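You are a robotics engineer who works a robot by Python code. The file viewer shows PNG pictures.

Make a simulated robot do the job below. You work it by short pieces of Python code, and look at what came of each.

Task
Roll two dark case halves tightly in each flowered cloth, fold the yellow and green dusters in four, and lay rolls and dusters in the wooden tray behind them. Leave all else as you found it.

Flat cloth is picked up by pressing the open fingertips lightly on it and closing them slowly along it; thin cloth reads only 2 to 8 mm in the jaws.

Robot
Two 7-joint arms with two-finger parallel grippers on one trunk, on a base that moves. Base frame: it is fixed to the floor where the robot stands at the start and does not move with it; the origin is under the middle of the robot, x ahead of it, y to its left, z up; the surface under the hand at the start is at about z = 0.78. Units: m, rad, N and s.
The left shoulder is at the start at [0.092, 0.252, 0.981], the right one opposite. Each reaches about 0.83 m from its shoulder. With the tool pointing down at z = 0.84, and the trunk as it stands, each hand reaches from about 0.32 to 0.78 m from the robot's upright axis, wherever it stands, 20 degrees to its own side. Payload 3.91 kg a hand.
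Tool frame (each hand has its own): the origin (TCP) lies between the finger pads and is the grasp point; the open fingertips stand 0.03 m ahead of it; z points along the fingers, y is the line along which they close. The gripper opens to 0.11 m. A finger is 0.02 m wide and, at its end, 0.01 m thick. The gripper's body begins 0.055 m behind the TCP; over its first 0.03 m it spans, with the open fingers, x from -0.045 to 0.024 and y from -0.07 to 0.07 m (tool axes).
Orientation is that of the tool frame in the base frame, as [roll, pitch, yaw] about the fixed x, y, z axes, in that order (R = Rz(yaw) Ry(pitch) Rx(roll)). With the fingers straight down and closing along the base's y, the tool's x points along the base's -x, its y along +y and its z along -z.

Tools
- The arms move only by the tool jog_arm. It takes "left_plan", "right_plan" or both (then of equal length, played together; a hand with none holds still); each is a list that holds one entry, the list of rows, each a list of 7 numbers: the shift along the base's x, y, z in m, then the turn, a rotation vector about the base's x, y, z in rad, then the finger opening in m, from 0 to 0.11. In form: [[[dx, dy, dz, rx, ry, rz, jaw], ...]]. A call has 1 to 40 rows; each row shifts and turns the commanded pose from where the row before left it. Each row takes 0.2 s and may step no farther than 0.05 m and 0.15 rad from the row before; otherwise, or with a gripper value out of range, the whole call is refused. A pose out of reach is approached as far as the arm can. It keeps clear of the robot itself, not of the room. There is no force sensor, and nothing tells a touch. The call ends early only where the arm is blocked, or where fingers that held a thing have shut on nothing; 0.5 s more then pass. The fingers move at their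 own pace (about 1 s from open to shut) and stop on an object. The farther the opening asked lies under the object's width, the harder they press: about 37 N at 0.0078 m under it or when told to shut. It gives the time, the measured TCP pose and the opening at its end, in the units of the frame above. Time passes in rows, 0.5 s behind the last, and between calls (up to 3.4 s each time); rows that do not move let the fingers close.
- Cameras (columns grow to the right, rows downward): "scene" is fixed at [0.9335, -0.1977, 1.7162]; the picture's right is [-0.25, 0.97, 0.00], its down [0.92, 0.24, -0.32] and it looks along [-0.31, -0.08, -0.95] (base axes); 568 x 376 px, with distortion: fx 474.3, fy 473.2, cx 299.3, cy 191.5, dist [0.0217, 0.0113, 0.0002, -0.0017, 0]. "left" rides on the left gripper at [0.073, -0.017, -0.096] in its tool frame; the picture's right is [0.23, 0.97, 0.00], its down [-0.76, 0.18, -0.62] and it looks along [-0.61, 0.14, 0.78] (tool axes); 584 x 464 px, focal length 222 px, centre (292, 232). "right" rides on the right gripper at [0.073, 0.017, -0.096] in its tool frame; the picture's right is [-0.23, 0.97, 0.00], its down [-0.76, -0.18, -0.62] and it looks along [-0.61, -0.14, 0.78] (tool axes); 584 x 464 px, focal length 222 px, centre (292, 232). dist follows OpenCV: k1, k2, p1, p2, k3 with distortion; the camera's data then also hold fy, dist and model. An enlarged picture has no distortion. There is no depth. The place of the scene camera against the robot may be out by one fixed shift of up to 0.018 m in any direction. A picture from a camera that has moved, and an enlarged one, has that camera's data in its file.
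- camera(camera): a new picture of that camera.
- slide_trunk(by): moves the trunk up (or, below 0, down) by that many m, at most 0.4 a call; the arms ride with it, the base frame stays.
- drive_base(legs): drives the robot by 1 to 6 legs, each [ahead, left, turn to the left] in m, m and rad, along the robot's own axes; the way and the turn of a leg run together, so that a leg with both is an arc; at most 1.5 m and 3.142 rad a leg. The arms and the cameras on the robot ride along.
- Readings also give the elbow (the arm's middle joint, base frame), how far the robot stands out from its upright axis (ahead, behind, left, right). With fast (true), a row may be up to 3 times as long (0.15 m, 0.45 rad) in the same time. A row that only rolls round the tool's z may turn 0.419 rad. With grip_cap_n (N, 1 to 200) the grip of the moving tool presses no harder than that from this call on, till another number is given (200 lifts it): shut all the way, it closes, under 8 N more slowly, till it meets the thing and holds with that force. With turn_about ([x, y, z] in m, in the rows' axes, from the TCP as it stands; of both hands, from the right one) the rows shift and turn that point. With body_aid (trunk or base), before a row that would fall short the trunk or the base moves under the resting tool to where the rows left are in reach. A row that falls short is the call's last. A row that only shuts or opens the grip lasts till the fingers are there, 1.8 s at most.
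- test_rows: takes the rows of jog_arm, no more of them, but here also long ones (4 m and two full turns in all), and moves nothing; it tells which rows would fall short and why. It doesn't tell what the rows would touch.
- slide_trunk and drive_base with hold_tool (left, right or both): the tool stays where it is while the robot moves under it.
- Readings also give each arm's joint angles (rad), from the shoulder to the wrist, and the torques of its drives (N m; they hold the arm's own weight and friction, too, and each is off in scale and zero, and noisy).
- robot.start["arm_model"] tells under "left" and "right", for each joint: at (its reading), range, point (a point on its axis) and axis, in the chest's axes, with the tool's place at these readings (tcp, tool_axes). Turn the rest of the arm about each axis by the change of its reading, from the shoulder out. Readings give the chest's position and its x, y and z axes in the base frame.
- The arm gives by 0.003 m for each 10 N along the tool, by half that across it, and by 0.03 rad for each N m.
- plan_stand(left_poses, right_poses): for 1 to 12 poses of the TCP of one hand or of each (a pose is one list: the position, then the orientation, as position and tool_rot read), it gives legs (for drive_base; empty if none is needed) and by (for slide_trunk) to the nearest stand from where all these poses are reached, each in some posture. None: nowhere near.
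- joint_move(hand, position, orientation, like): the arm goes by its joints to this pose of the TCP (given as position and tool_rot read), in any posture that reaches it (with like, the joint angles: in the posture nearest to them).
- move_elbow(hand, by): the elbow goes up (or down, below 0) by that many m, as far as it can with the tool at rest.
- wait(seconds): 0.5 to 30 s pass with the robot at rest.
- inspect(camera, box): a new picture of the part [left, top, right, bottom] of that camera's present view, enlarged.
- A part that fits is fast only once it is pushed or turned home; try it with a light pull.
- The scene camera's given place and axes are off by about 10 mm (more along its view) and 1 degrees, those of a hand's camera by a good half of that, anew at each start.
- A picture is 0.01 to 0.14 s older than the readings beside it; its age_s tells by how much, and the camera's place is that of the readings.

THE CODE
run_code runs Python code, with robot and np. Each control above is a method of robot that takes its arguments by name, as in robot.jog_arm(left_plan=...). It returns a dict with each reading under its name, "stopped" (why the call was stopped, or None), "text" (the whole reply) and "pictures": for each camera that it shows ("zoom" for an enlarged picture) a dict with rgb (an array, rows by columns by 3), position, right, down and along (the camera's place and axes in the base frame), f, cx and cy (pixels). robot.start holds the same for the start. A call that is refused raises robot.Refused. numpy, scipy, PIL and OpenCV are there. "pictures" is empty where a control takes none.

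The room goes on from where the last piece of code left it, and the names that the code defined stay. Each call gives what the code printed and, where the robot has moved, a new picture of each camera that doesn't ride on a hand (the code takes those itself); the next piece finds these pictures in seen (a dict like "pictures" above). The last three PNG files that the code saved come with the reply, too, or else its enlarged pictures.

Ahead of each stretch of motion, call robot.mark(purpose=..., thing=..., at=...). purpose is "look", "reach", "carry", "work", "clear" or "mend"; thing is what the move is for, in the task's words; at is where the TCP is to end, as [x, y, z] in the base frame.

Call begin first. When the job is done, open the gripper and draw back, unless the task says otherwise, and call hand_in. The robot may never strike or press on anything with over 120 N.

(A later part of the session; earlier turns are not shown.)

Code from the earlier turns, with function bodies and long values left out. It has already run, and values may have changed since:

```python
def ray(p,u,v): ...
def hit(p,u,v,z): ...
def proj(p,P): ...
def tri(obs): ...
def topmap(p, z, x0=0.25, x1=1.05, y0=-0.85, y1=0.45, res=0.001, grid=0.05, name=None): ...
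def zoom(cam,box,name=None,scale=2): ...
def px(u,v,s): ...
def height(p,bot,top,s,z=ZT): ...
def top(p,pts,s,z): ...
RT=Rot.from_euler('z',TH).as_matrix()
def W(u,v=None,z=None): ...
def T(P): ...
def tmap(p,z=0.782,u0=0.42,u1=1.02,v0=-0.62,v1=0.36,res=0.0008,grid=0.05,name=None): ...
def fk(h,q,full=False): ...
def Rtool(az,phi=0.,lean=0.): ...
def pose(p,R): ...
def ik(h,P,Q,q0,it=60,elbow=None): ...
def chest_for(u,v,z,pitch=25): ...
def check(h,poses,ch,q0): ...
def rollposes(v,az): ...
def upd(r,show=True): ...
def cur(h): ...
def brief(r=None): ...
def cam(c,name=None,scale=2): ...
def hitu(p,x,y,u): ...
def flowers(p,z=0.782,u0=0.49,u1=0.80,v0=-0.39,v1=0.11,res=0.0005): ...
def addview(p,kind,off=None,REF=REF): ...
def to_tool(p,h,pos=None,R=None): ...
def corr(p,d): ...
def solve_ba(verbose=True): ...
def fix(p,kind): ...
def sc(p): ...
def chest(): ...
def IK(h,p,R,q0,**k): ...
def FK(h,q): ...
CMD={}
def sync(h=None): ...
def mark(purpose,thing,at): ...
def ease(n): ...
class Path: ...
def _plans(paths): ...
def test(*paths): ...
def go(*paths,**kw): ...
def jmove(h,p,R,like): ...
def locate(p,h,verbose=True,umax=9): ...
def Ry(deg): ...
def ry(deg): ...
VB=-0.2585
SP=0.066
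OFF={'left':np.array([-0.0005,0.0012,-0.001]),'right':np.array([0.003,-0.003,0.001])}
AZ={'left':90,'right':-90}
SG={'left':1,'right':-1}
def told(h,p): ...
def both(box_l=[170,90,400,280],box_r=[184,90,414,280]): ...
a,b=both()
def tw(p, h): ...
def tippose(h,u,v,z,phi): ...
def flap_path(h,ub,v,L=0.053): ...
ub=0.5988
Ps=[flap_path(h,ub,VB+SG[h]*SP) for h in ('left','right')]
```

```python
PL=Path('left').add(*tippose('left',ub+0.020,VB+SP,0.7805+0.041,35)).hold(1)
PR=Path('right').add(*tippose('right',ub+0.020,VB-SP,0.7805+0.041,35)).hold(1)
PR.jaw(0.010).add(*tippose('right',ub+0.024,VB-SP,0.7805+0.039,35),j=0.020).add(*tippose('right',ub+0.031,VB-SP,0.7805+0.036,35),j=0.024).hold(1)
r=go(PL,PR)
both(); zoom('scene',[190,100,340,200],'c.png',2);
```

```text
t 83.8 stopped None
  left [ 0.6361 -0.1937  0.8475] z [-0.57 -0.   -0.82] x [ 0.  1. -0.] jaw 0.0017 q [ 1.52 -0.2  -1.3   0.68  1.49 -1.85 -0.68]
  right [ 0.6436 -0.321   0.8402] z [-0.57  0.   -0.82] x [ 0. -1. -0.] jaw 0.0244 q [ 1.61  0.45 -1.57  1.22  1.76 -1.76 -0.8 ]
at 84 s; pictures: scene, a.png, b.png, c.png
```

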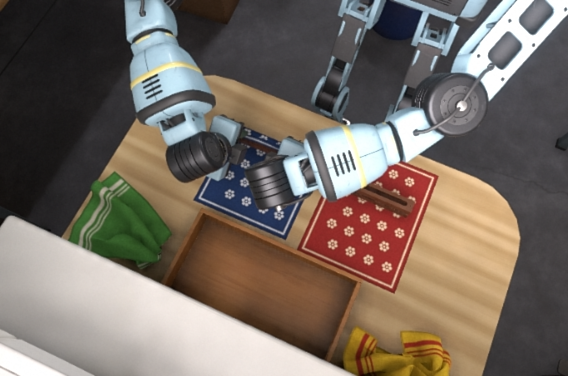

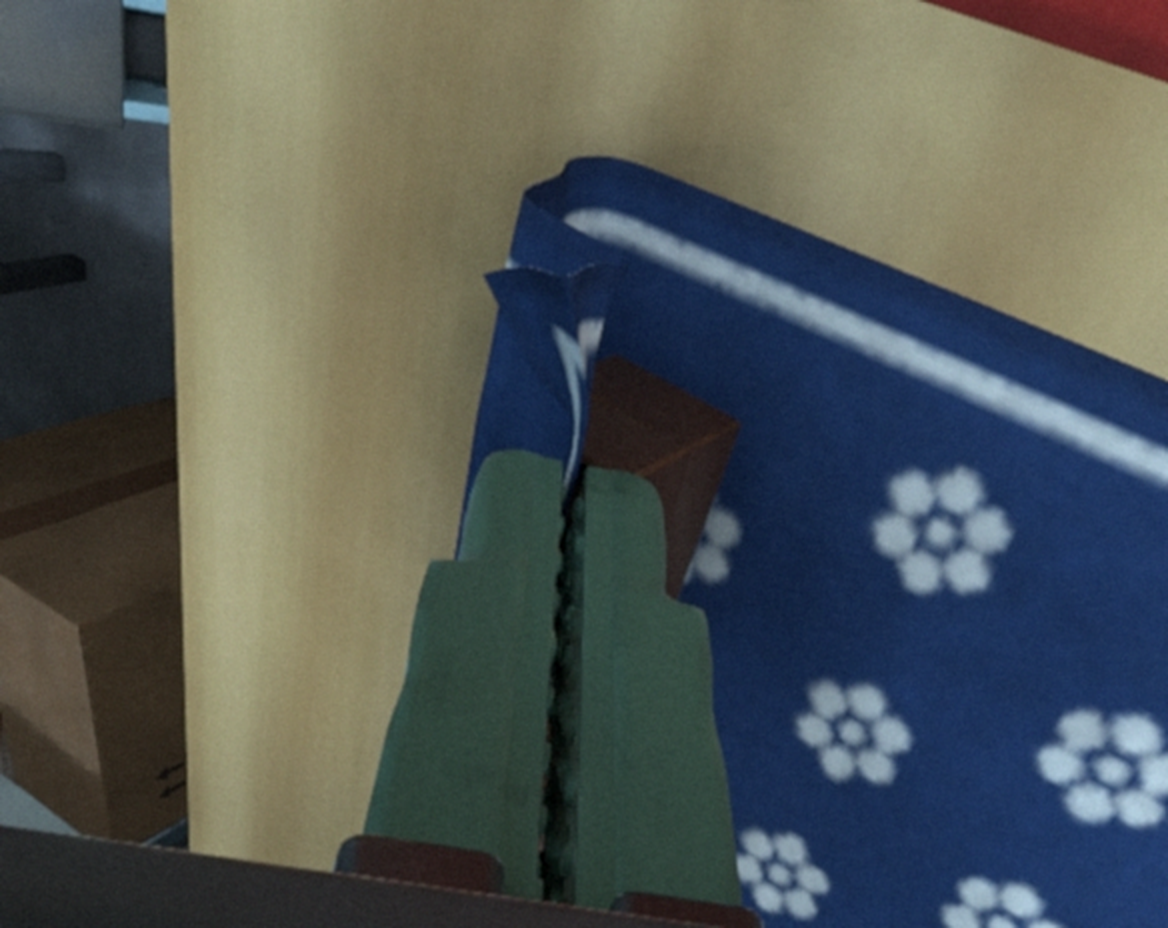

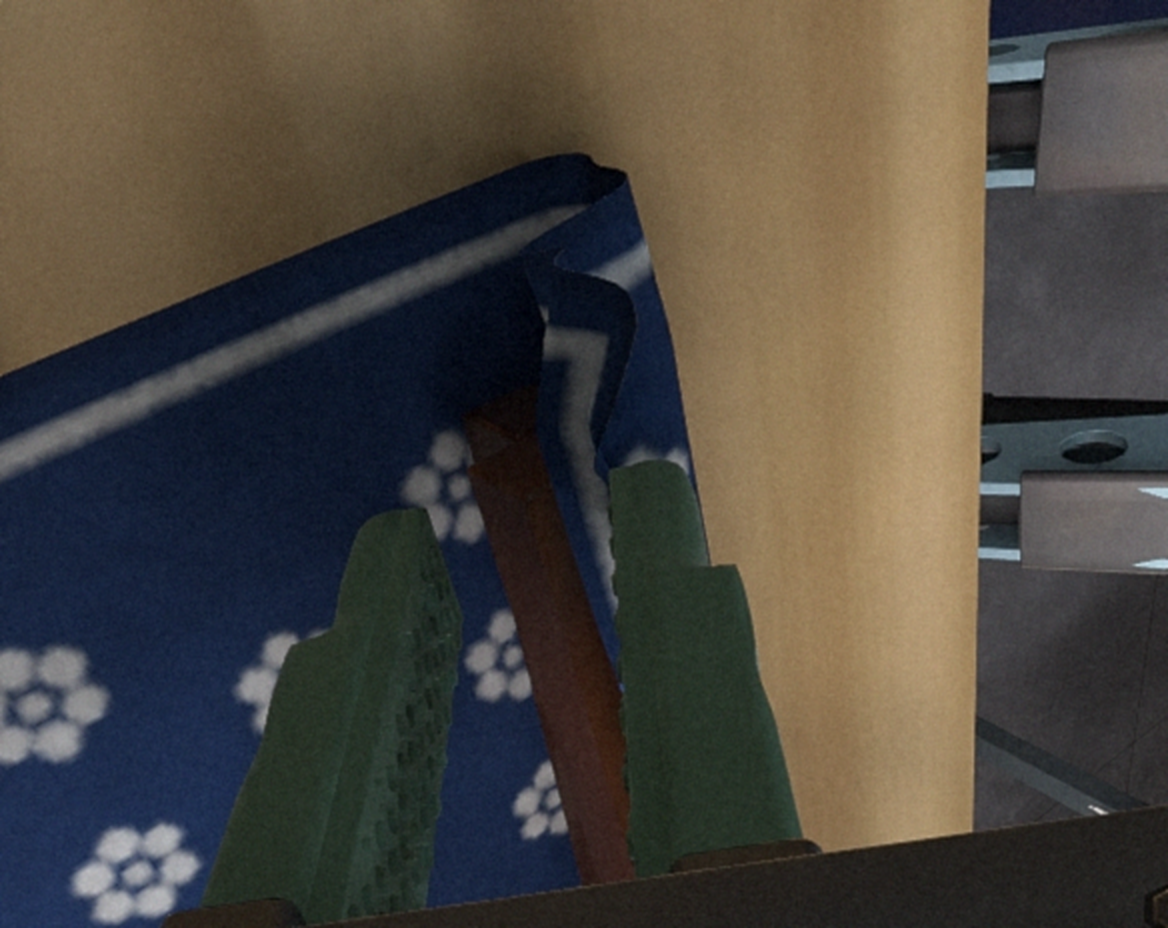

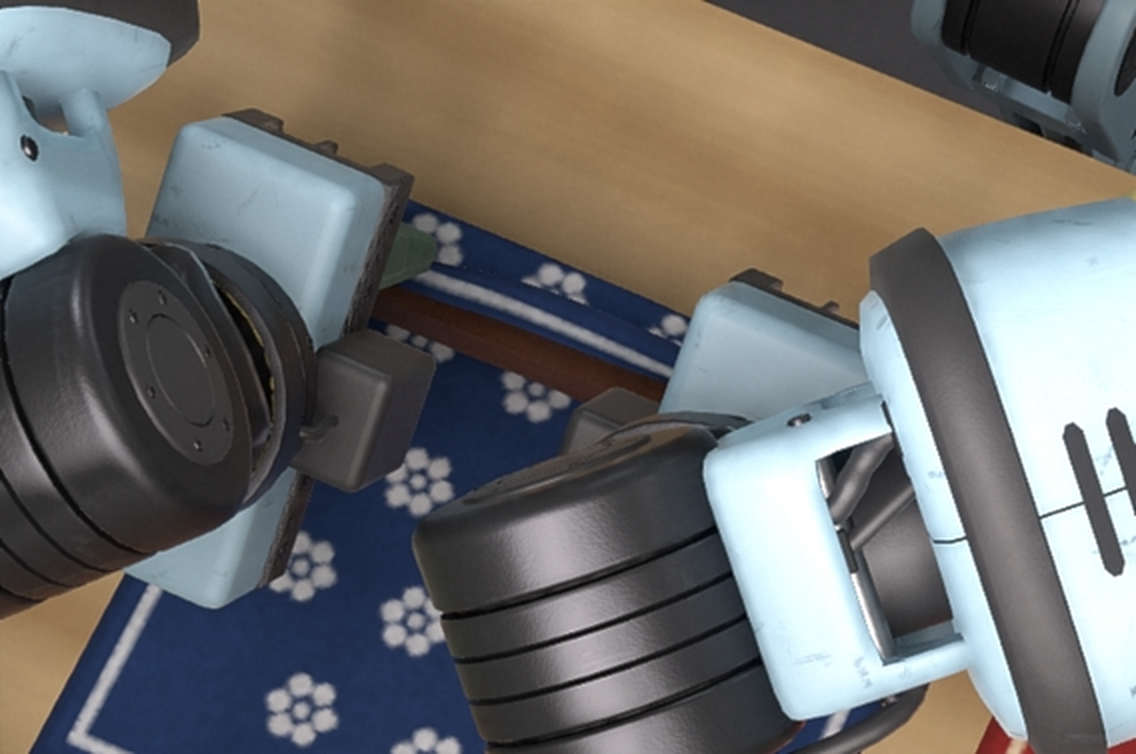

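```python
a=zoom('right',[255,110,345,230],'a.png',2); zoom('scene',[235,120,290,160],'c.png',2); cam('right','b.png');
```

```text
at 84 s; pictures: a.png, c.png, b.png
```

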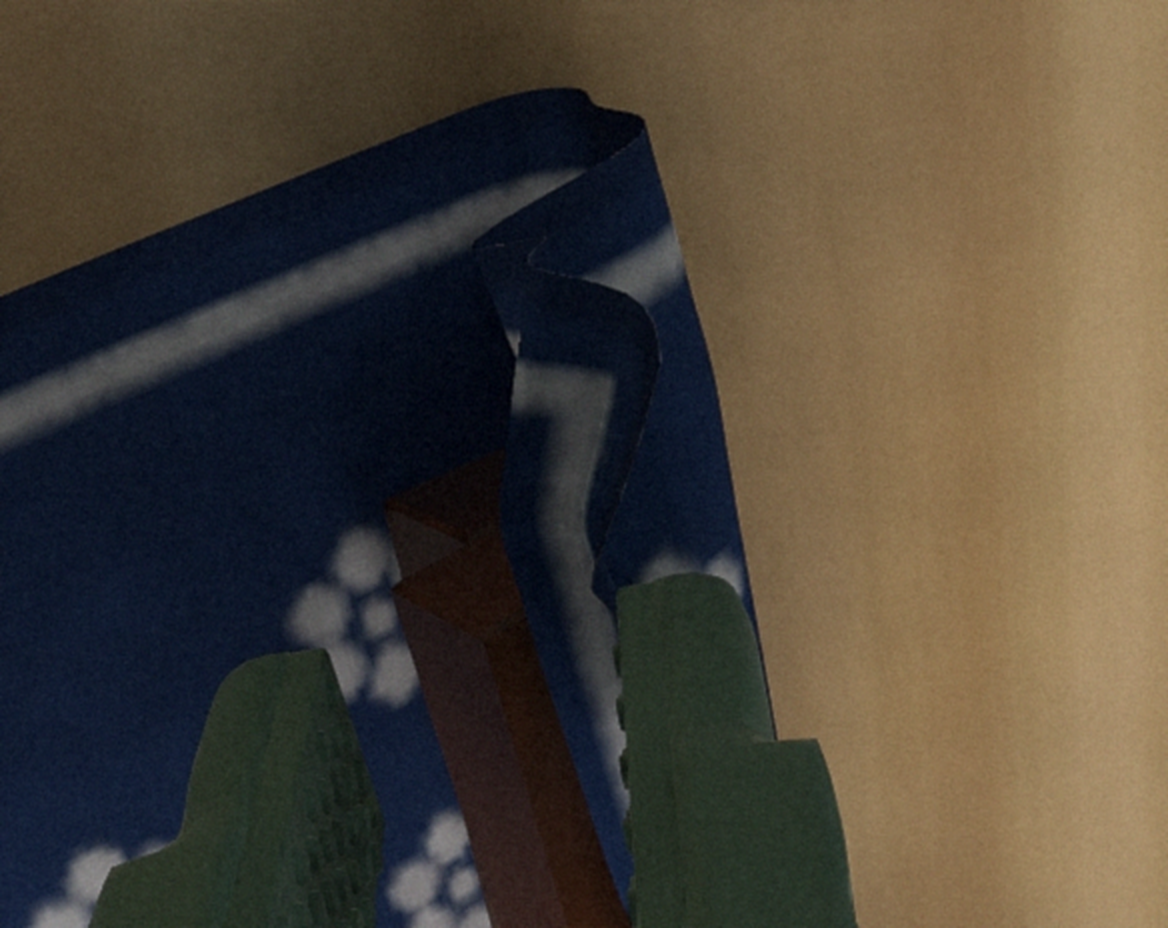

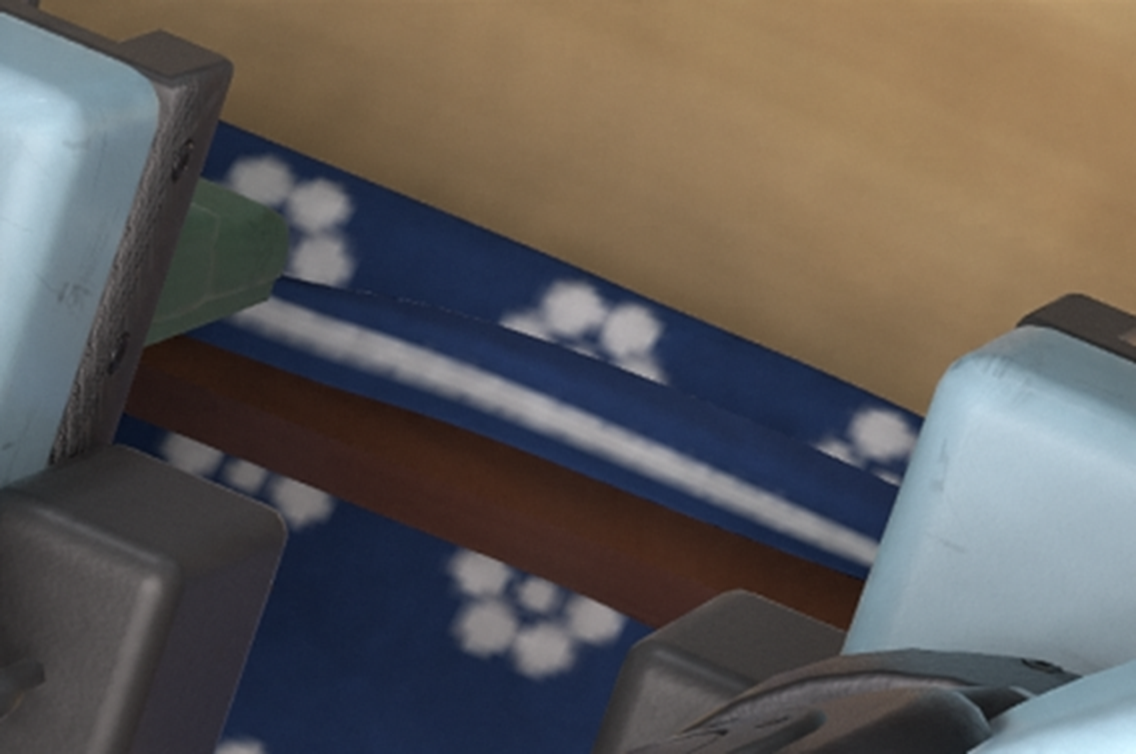

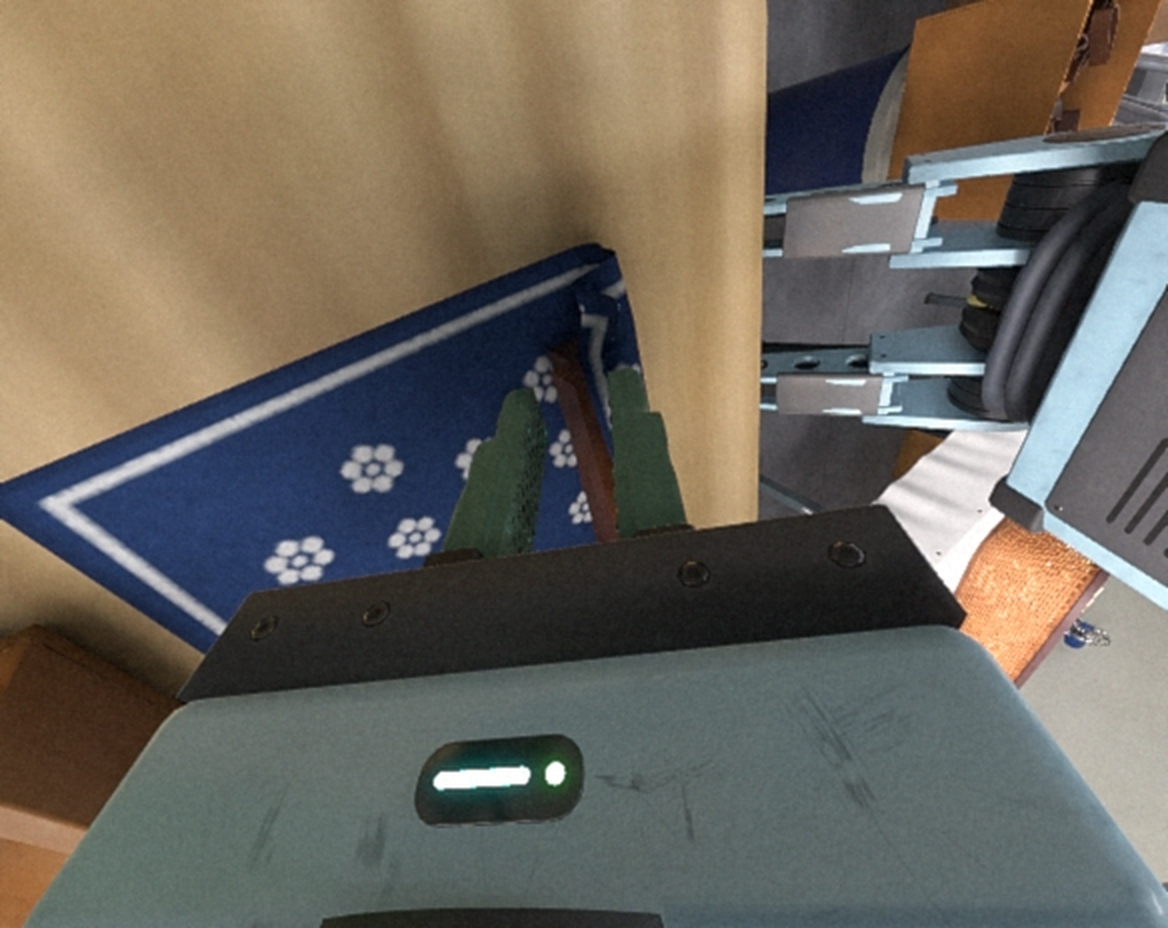

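```python
aq=tw(a,'right')
def hitv(p,x,y,v):
    o,d=ray(p,x,y); o=T(o);d=T(d); return o+d*(v-o[1])/d[1]
for q in [(386,503),(465,541),(394,588),(487,640),(525,628)]: print(q,hitv(aq,*px(*q,2),-0.3304))
for q in [(565,88),(640,118),(474,245),(530,255),(625,292),(660,355)]: print('edge',q,hitv(aq,*px(*q,2),-0.3626))
al=zoom('left',[240,110,330,230],'a.png',2); alq=tw(al,'left')
```

```text
(386, 503) [ 0.6183 -0.3304  0.7813]
(465, 541) [ 0.6182 -0.3304  0.7968]
(394, 588) [ 0.6276 -0.3304  0.7988]
(487, 640) [ 0.6276 -0.3304  0.8153]
(525, 628) [ 0.6244 -0.3304  0.8166]
edge (565, 88) [ 0.5911 -0.3626  0.7873]
edge (640, 118) [ 0.5955 -0.3626  0.805 ]
edge (474, 245) [ 0.6211 -0.3626  0.8176]
edge (530, 255) [ 0.6206 -0.3626  0.8247]
edge (625, 292) [ 0.6223 -0.3626  0.8387]
edge (660, 355) [ 0.6281 -0.3626  0.8501]
at 84 s; pictures: a.png
```

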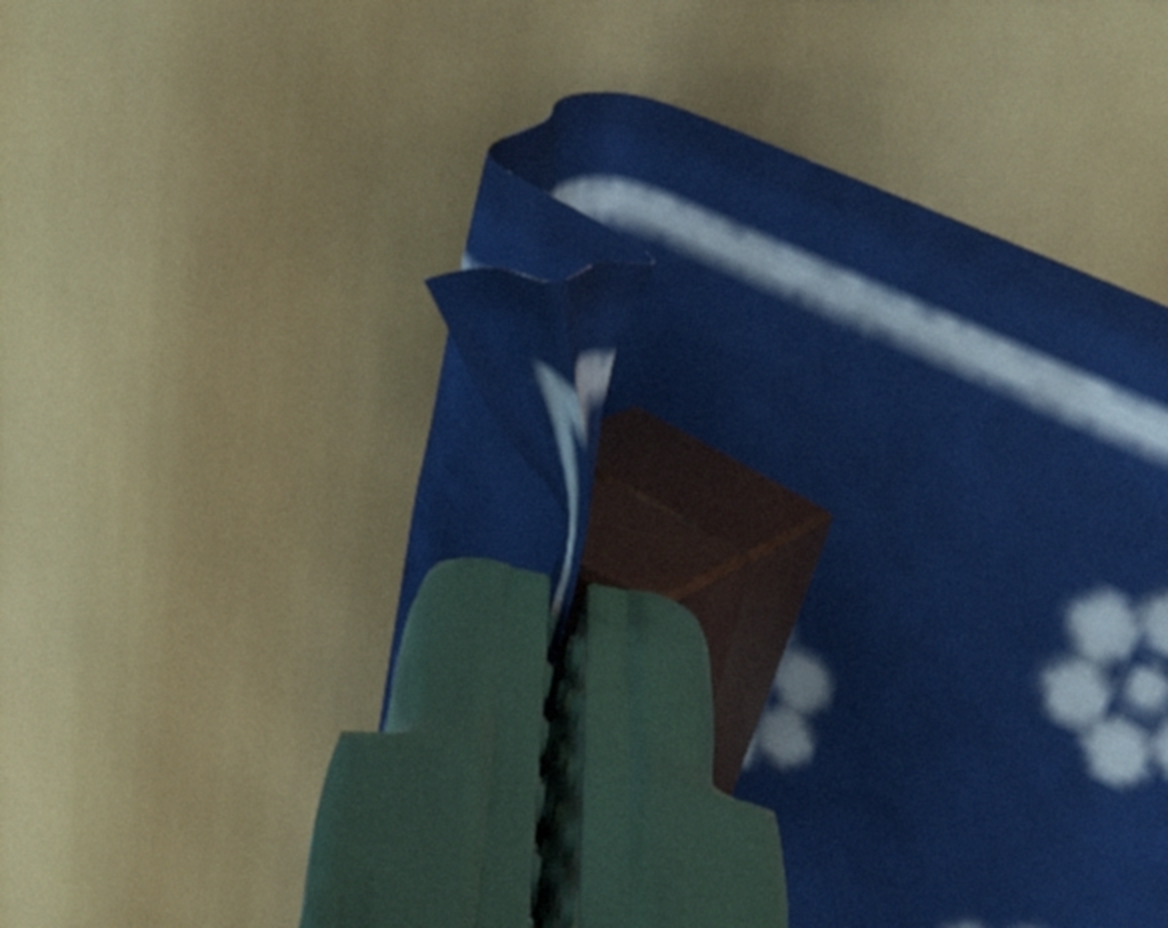

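```python
def nearpose(h,u,v,z,phi,j):
    """place the near finger's inner tip edge"""
    c=np.array([u,v,z])+ry(phi)@np.array([j/2,0,0]); return (*tippose(h,c[0],v,c[2],phi),j)
Z0=0.7805
PL=Path('left').add(*nearpose('left',ub+0.017,VB+SP,Z0+0.048,35,0.010)).add(*nearpose('left',ub+0.017,VB+SP,Z0+0.049,32,0.022)).hold(1)
PR=Path('right').add(*nearpose('right',ub+0.021,VB-SP,Z0+0.046,33,0.024)).hold(2)
for x,z,f in [(26,46,27),(35,45,20),(43,44,13),(50,43,6)]:
    PL.add(*nearpose('left',ub+x/1000,VB+SP,Z0+z/1000,f,0.024)); PR.add(*nearpose('right',ub+x/1000+0.003,VB-SP,Z0+z/1000,f,0.024))
PL.hold(1)
test(PL,PR); r=go(PL,PR)
both(); zoom('scene',[190,100,340,200],'c.png',2);
```

```text
left rows 8 max step 0.008 0.122
right rows 8 max step 0.006 0.122
every row is in reach
t 85.8 stopped None
  left [ 0.6645 -0.1939  0.853 ] z [-0.11 -0.   -0.99] x [ 0.  1. -0.] jaw 0.0246 q [ 1.56 -0.01 -1.41  1.18  1.24 -1.6  -0.4 ]
  right [ 0.664  -0.3206  0.8511] z [-0.1   0.   -0.99] x [-0. -1. -0.] jaw 0.0244 q [ 1.67  0.63 -1.6   1.64  1.42 -1.45 -0.56]
at 86 s; pictures: scene, a.png, b.png, c.png
```

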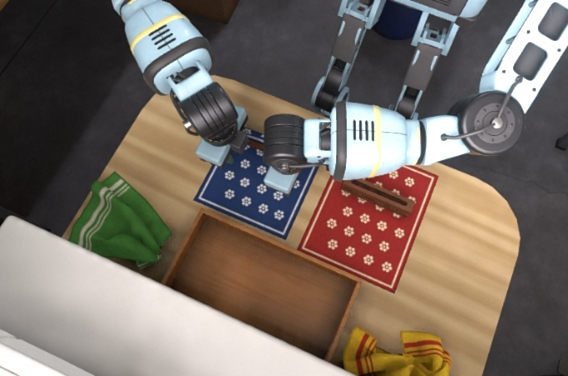

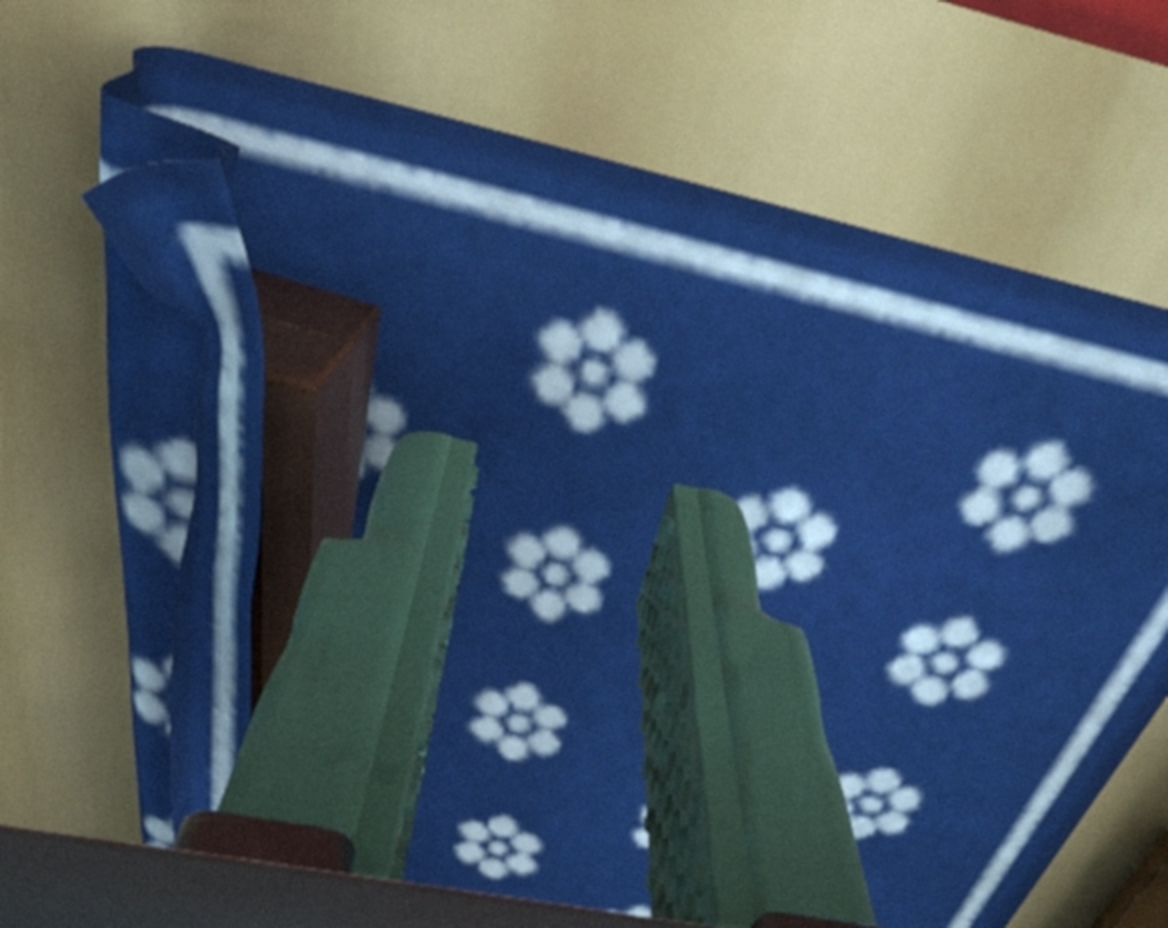

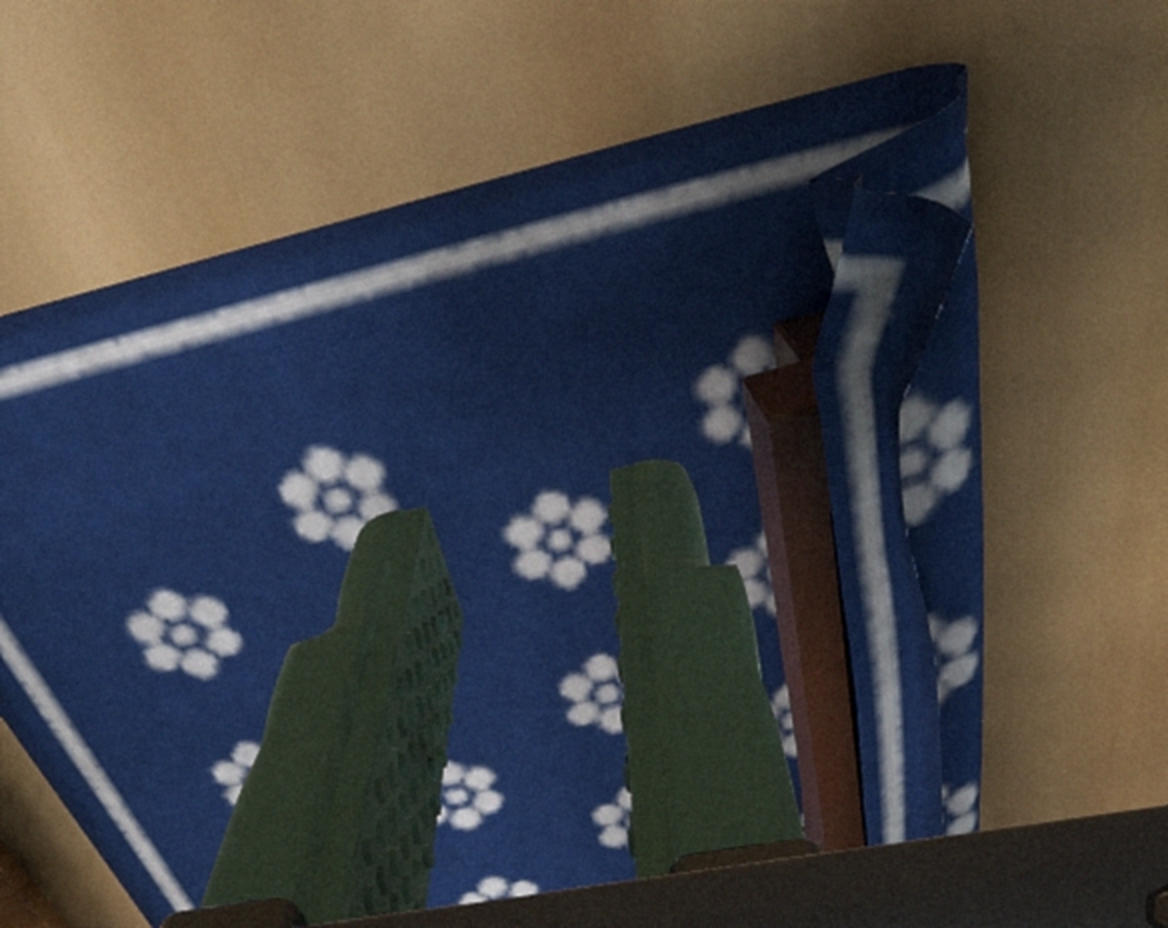

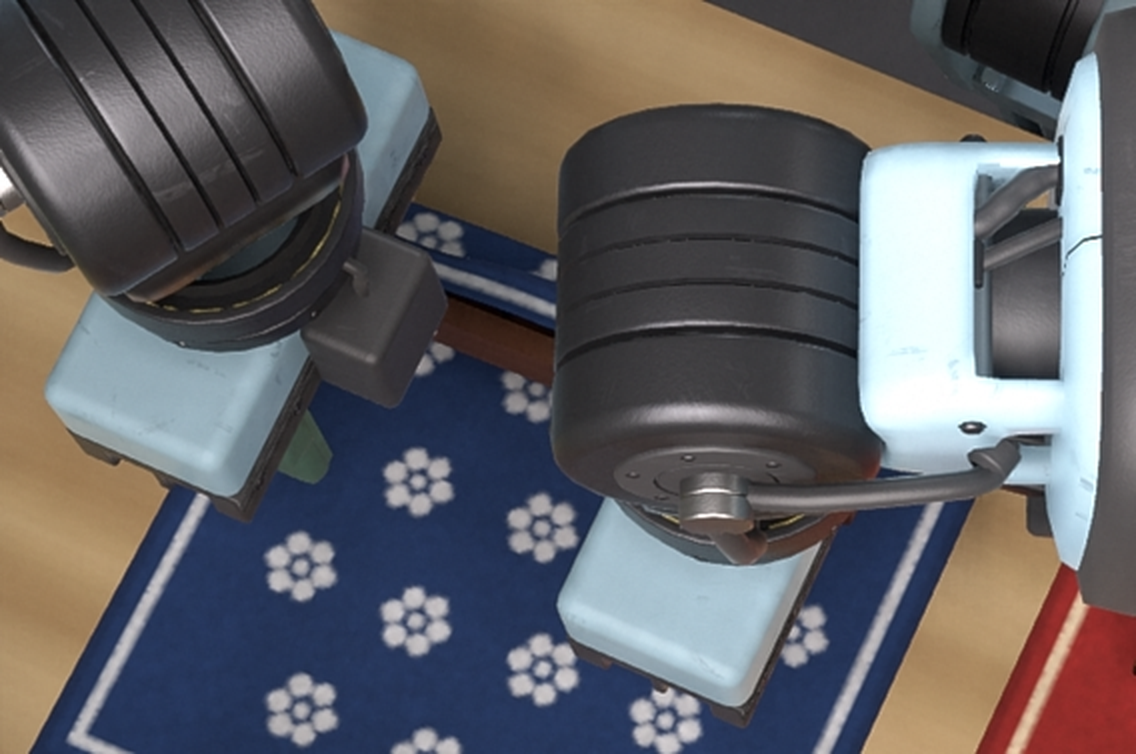

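```python
a,b=both(); aq=tw(a,'left'); bq=tw(b,'right')
print('L top front',hit(aq,*px(303,389,2),0.8148)@RT,'bottom front',T(hit(aq,*px(379,308,2),0.781)))
print('R top front',T(hit(bq,*px(768,418,2),0.8148)),'top half bottom',T(hit(bq,*px(745,378,2),0.798)),'bottom front',T(hit(bq,*px(775,322,2),0.781)))
Sz=sc(zoom('scene',[235,120,290,160],'c.png',2))
for q in [(110,330),(135,700)]: print('rear',[T(hit(aq,*px(*q,2),z))[:2] for z in (0.80,0.815)])
for q in [(197,440),(172,700)]: print('hem edge',[T(hit(aq,*px(*q,2),z))[:2] for z in (0.82,0.83,0.84)])
for q in [(262,440),(252,700)]: print('fold',[T(hit(aq,*px(*q,2),z))[:2] for z in (0.816,0.824)])
for q in [(900,420),(940,700)]: print('R hem edge',[T(hit(bq,*px(*q,2),z))[:2] for z in (0.82,0.83,0.84)])
for q in [(820,420),(850,700)]: print('R fold',[T(hit(bq,*px(*q,2),z))[:2] for z in (0.816,0.824)])
for q in [(978,420),(982,700)]: print('R rear',[T(hit(bq,*px(*q,2),z))[:2] for z in (0.80,0.815)])
```

```text
L top front [ 0.6228 -0.1855  0.8148] bottom front [ 0.624  -0.1854  0.781 ]
R top front [ 0.628  -0.3306  0.8148] top half bottom [ 0.6275 -0.3296  0.798 ] bottom front [ 0.6185 -0.3301  0.781 ]
rear [array([ 0.5898, -0.1914]), array([ 0.5972, -0.184 ])]
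rear [array([ 0.5899, -0.263 ]), array([ 0.5973, -0.2485])]
hem edge [array([ 0.6105, -0.1941]), array([ 0.6146, -0.1882]), array([ 0.6187, -0.1824])]
hem edge [array([ 0.6058, -0.2418]), array([ 0.6103, -0.2323]), array([ 0.6147, -0.2228])]
fold [array([ 0.6179, -0.1939]), array([ 0.6207, -0.1894])]
fold [array([ 0.6173, -0.2415]), array([ 0.6201, -0.2341])]
R hem edge [array([ 0.6113, -0.3281]), array([ 0.6146, -0.3335]), array([ 0.6179, -0.3389])]
R hem edge [array([ 0.6059, -0.2758]), array([ 0.6096, -0.2851]), array([ 0.6133, -0.2944])]
R fold [array([ 0.6211, -0.329 ]), array([ 0.6231, -0.3331])]
R fold [array([ 0.6197, -0.2767]), array([ 0.6217, -0.2839])]
R rear [array([ 0.5923, -0.314 ]), array([ 0.5985, -0.3224])]
R rear [array([ 0.5904, -0.2548]), array([ 0.5967, -0.269 ])]
at 86 s; pictures: a.png, b.png, c.png
```

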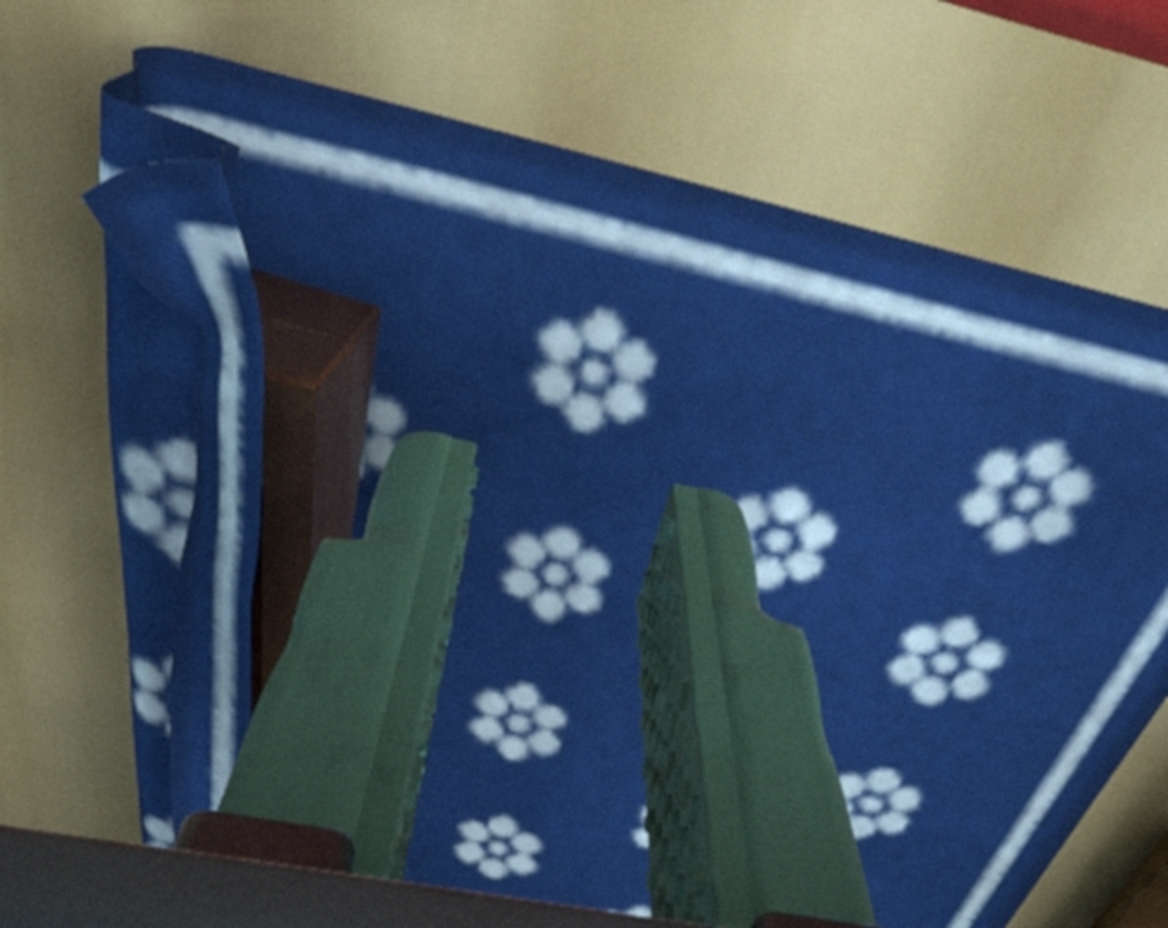

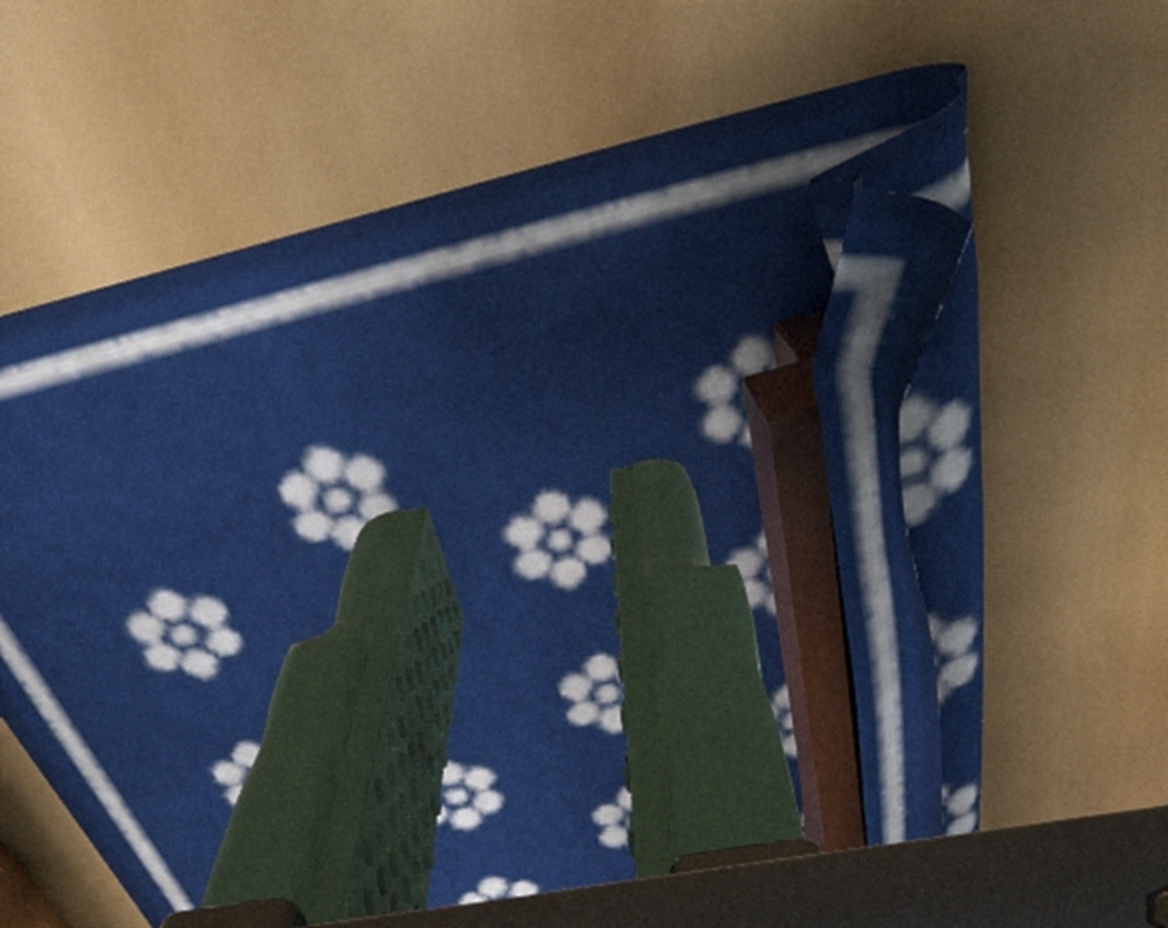

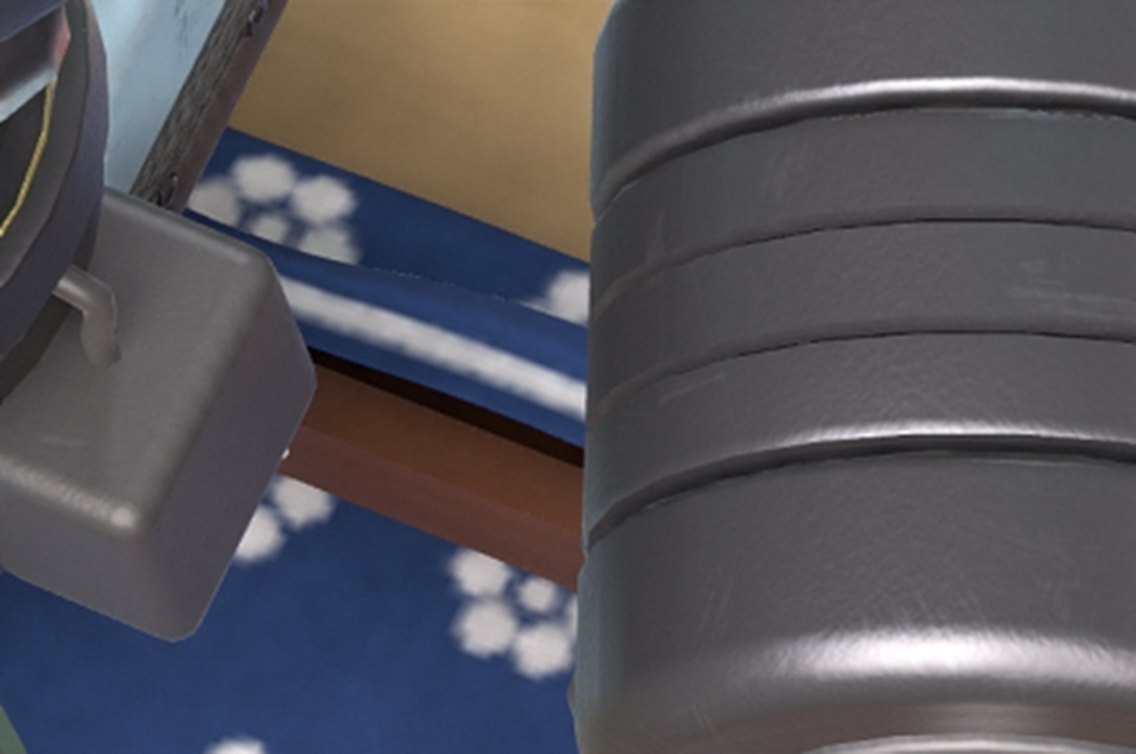

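```python
VB=-0.258
def farpose(h,u,v,z,j,phi=0):
    c=np.array([u,v,z])-ry(phi)@np.array([j/2,0,0]); return (*tippose(h,c[0],v,c[2],phi),j)
mark('work','blue flowered cloth',[0.609,VB-0.06,0.8175])
Ps=[]
for h,uf in (('left',0.630),('right',0.633)):
    v=VB+SG[h]*0.061; P=Path(h)
    for u,z,j in [(0.668,0.836,0.032),(0.648,0.846,0.042),(0.620,0.848,0.052),(0.597,0.842,0.052),(0.589,0.830,0.052),(0.590,0.8205,0.052),(0.597,0.8200,0.052),(0.608,0.8200,0.052),(0.619,0.8200,0.052),(uf-0.002,0.8195,0.052),(uf,0.815,0.052),(uf,0.806,0.052),(uf,0.796,0.052),(uf,0.788,0.052)]:
        P.add(*farpose(h,u,v,z,j))
    Ps.append(P.hold(1))
test(*Ps); r=go(*Ps)
both(); zoom('scene',[190,100,340,200],'c.png',2);
```

```text
left rows 15 max step 0.033 0.105
right rows 15 max step 0.033 0.105
every row is in reach
t 89.0 stopped None
  left [ 0.6047 -0.1981  0.8189] z [ 0. -0. -1.] x [0. 1. 0.] jaw 0.0517 q [ 1.48  0.06 -1.51  1.47  1.09 -1.55 -0.17]
  right [ 0.6034 -0.3154  0.8167] z [ 0.  0. -1.] x [-0. -1. -0.] jaw 0.0525 q [ 1.59  0.72 -1.66  1.91  1.19 -1.36 -0.33]
at 89 s; pictures: scene, a.png, b.png, c.png
```

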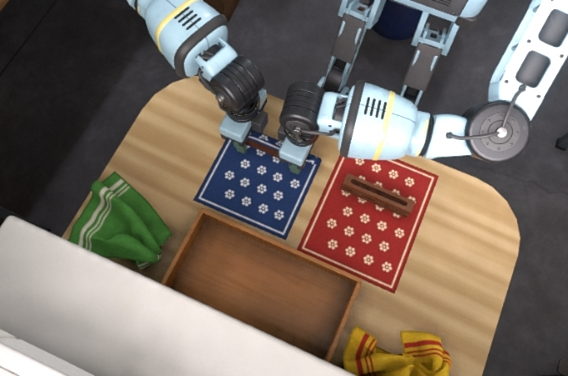

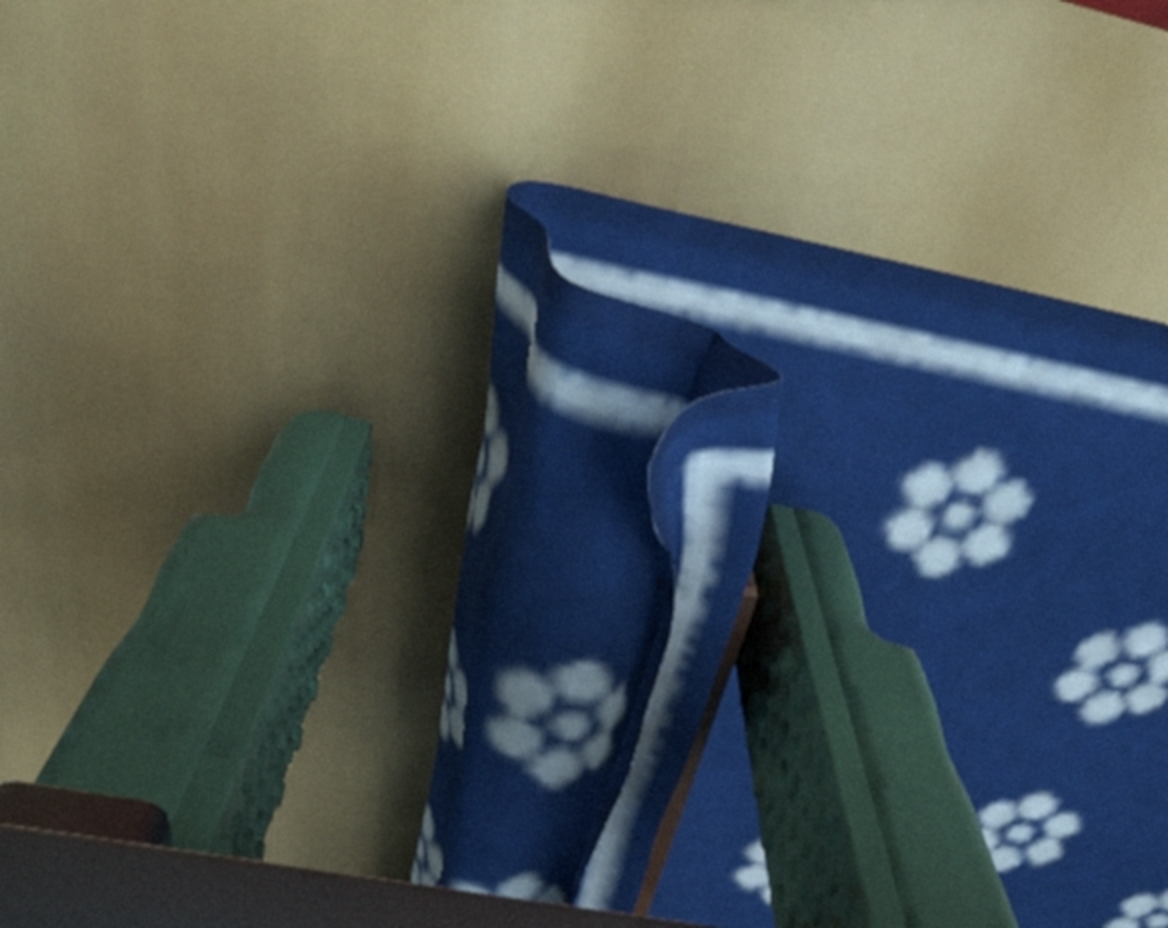

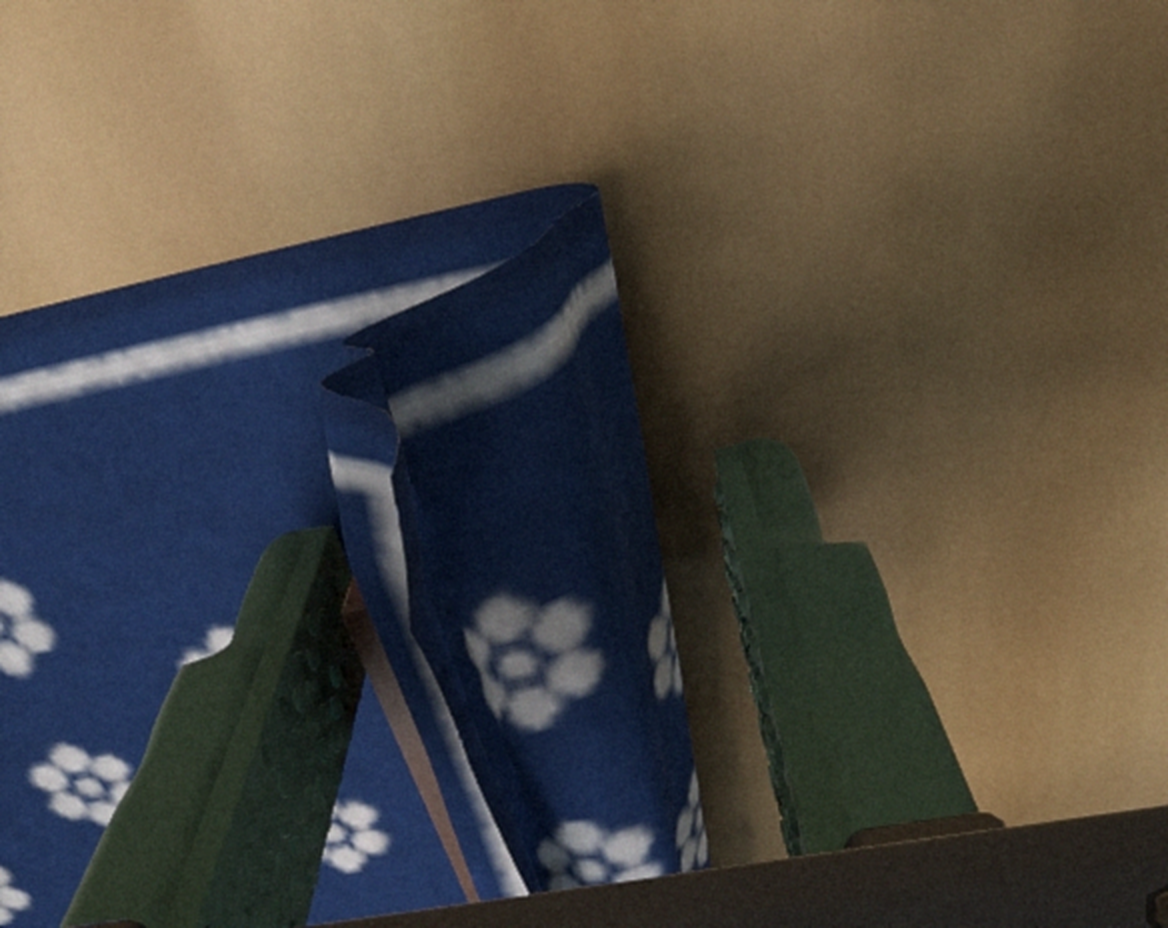

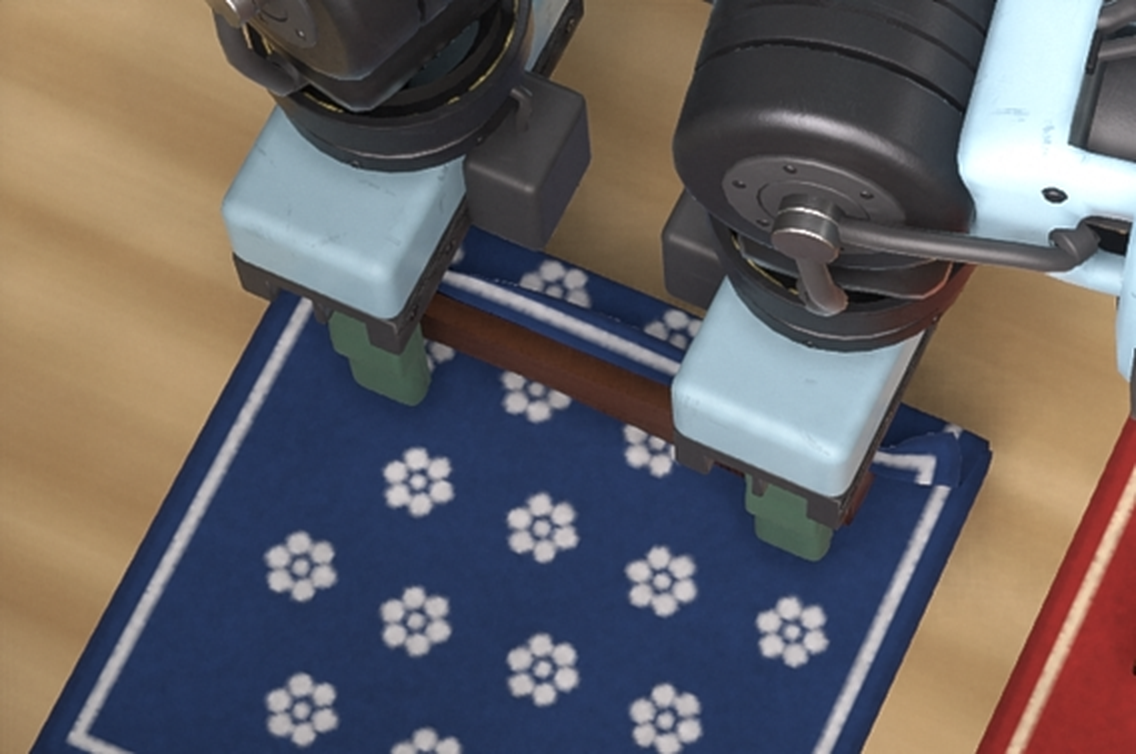

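```python
UC=0.6115
Ps=[]
for h in ('left','right'):
    v=VB+SG[h]*0.061; P=Path(h).add(*tippose(h,UC-0.002,v,0.7865,0),j=0.044).add(*tippose(h,UC,v,0.7865,0),j=0.040).jaw(0.032).jaw(0.0).hold(1); Ps.append(P)
r=go(*Ps,grip_cap_n=24)
both(); zoom('scene',[190,100,340,200],'c.png',2);
```

```text
dev left [0.0019 0.0001 0.0039] 0.014
  dev right [0.0012 0.0002 0.0037] 0.011
t 95.1 stopped None
  left [ 0.6139 -0.198   0.8214] z [ 0.01 -0.   -1.  ] x [-0.01  1.   -0.  ] jaw 0.0265 q [ 1.48  0.05 -1.5   1.44  1.08 -1.55 -0.18]
  right [ 0.6095 -0.3148  0.819 ] z [ 0.01  0.   -1.  ] x [ 0. -1. -0.] jaw 0.0265 q [ 1.61  0.71 -1.67  1.89  1.2  -1.35 -0.34]
at 96 s; pictures: scene, a.png, b.png, c.png
```

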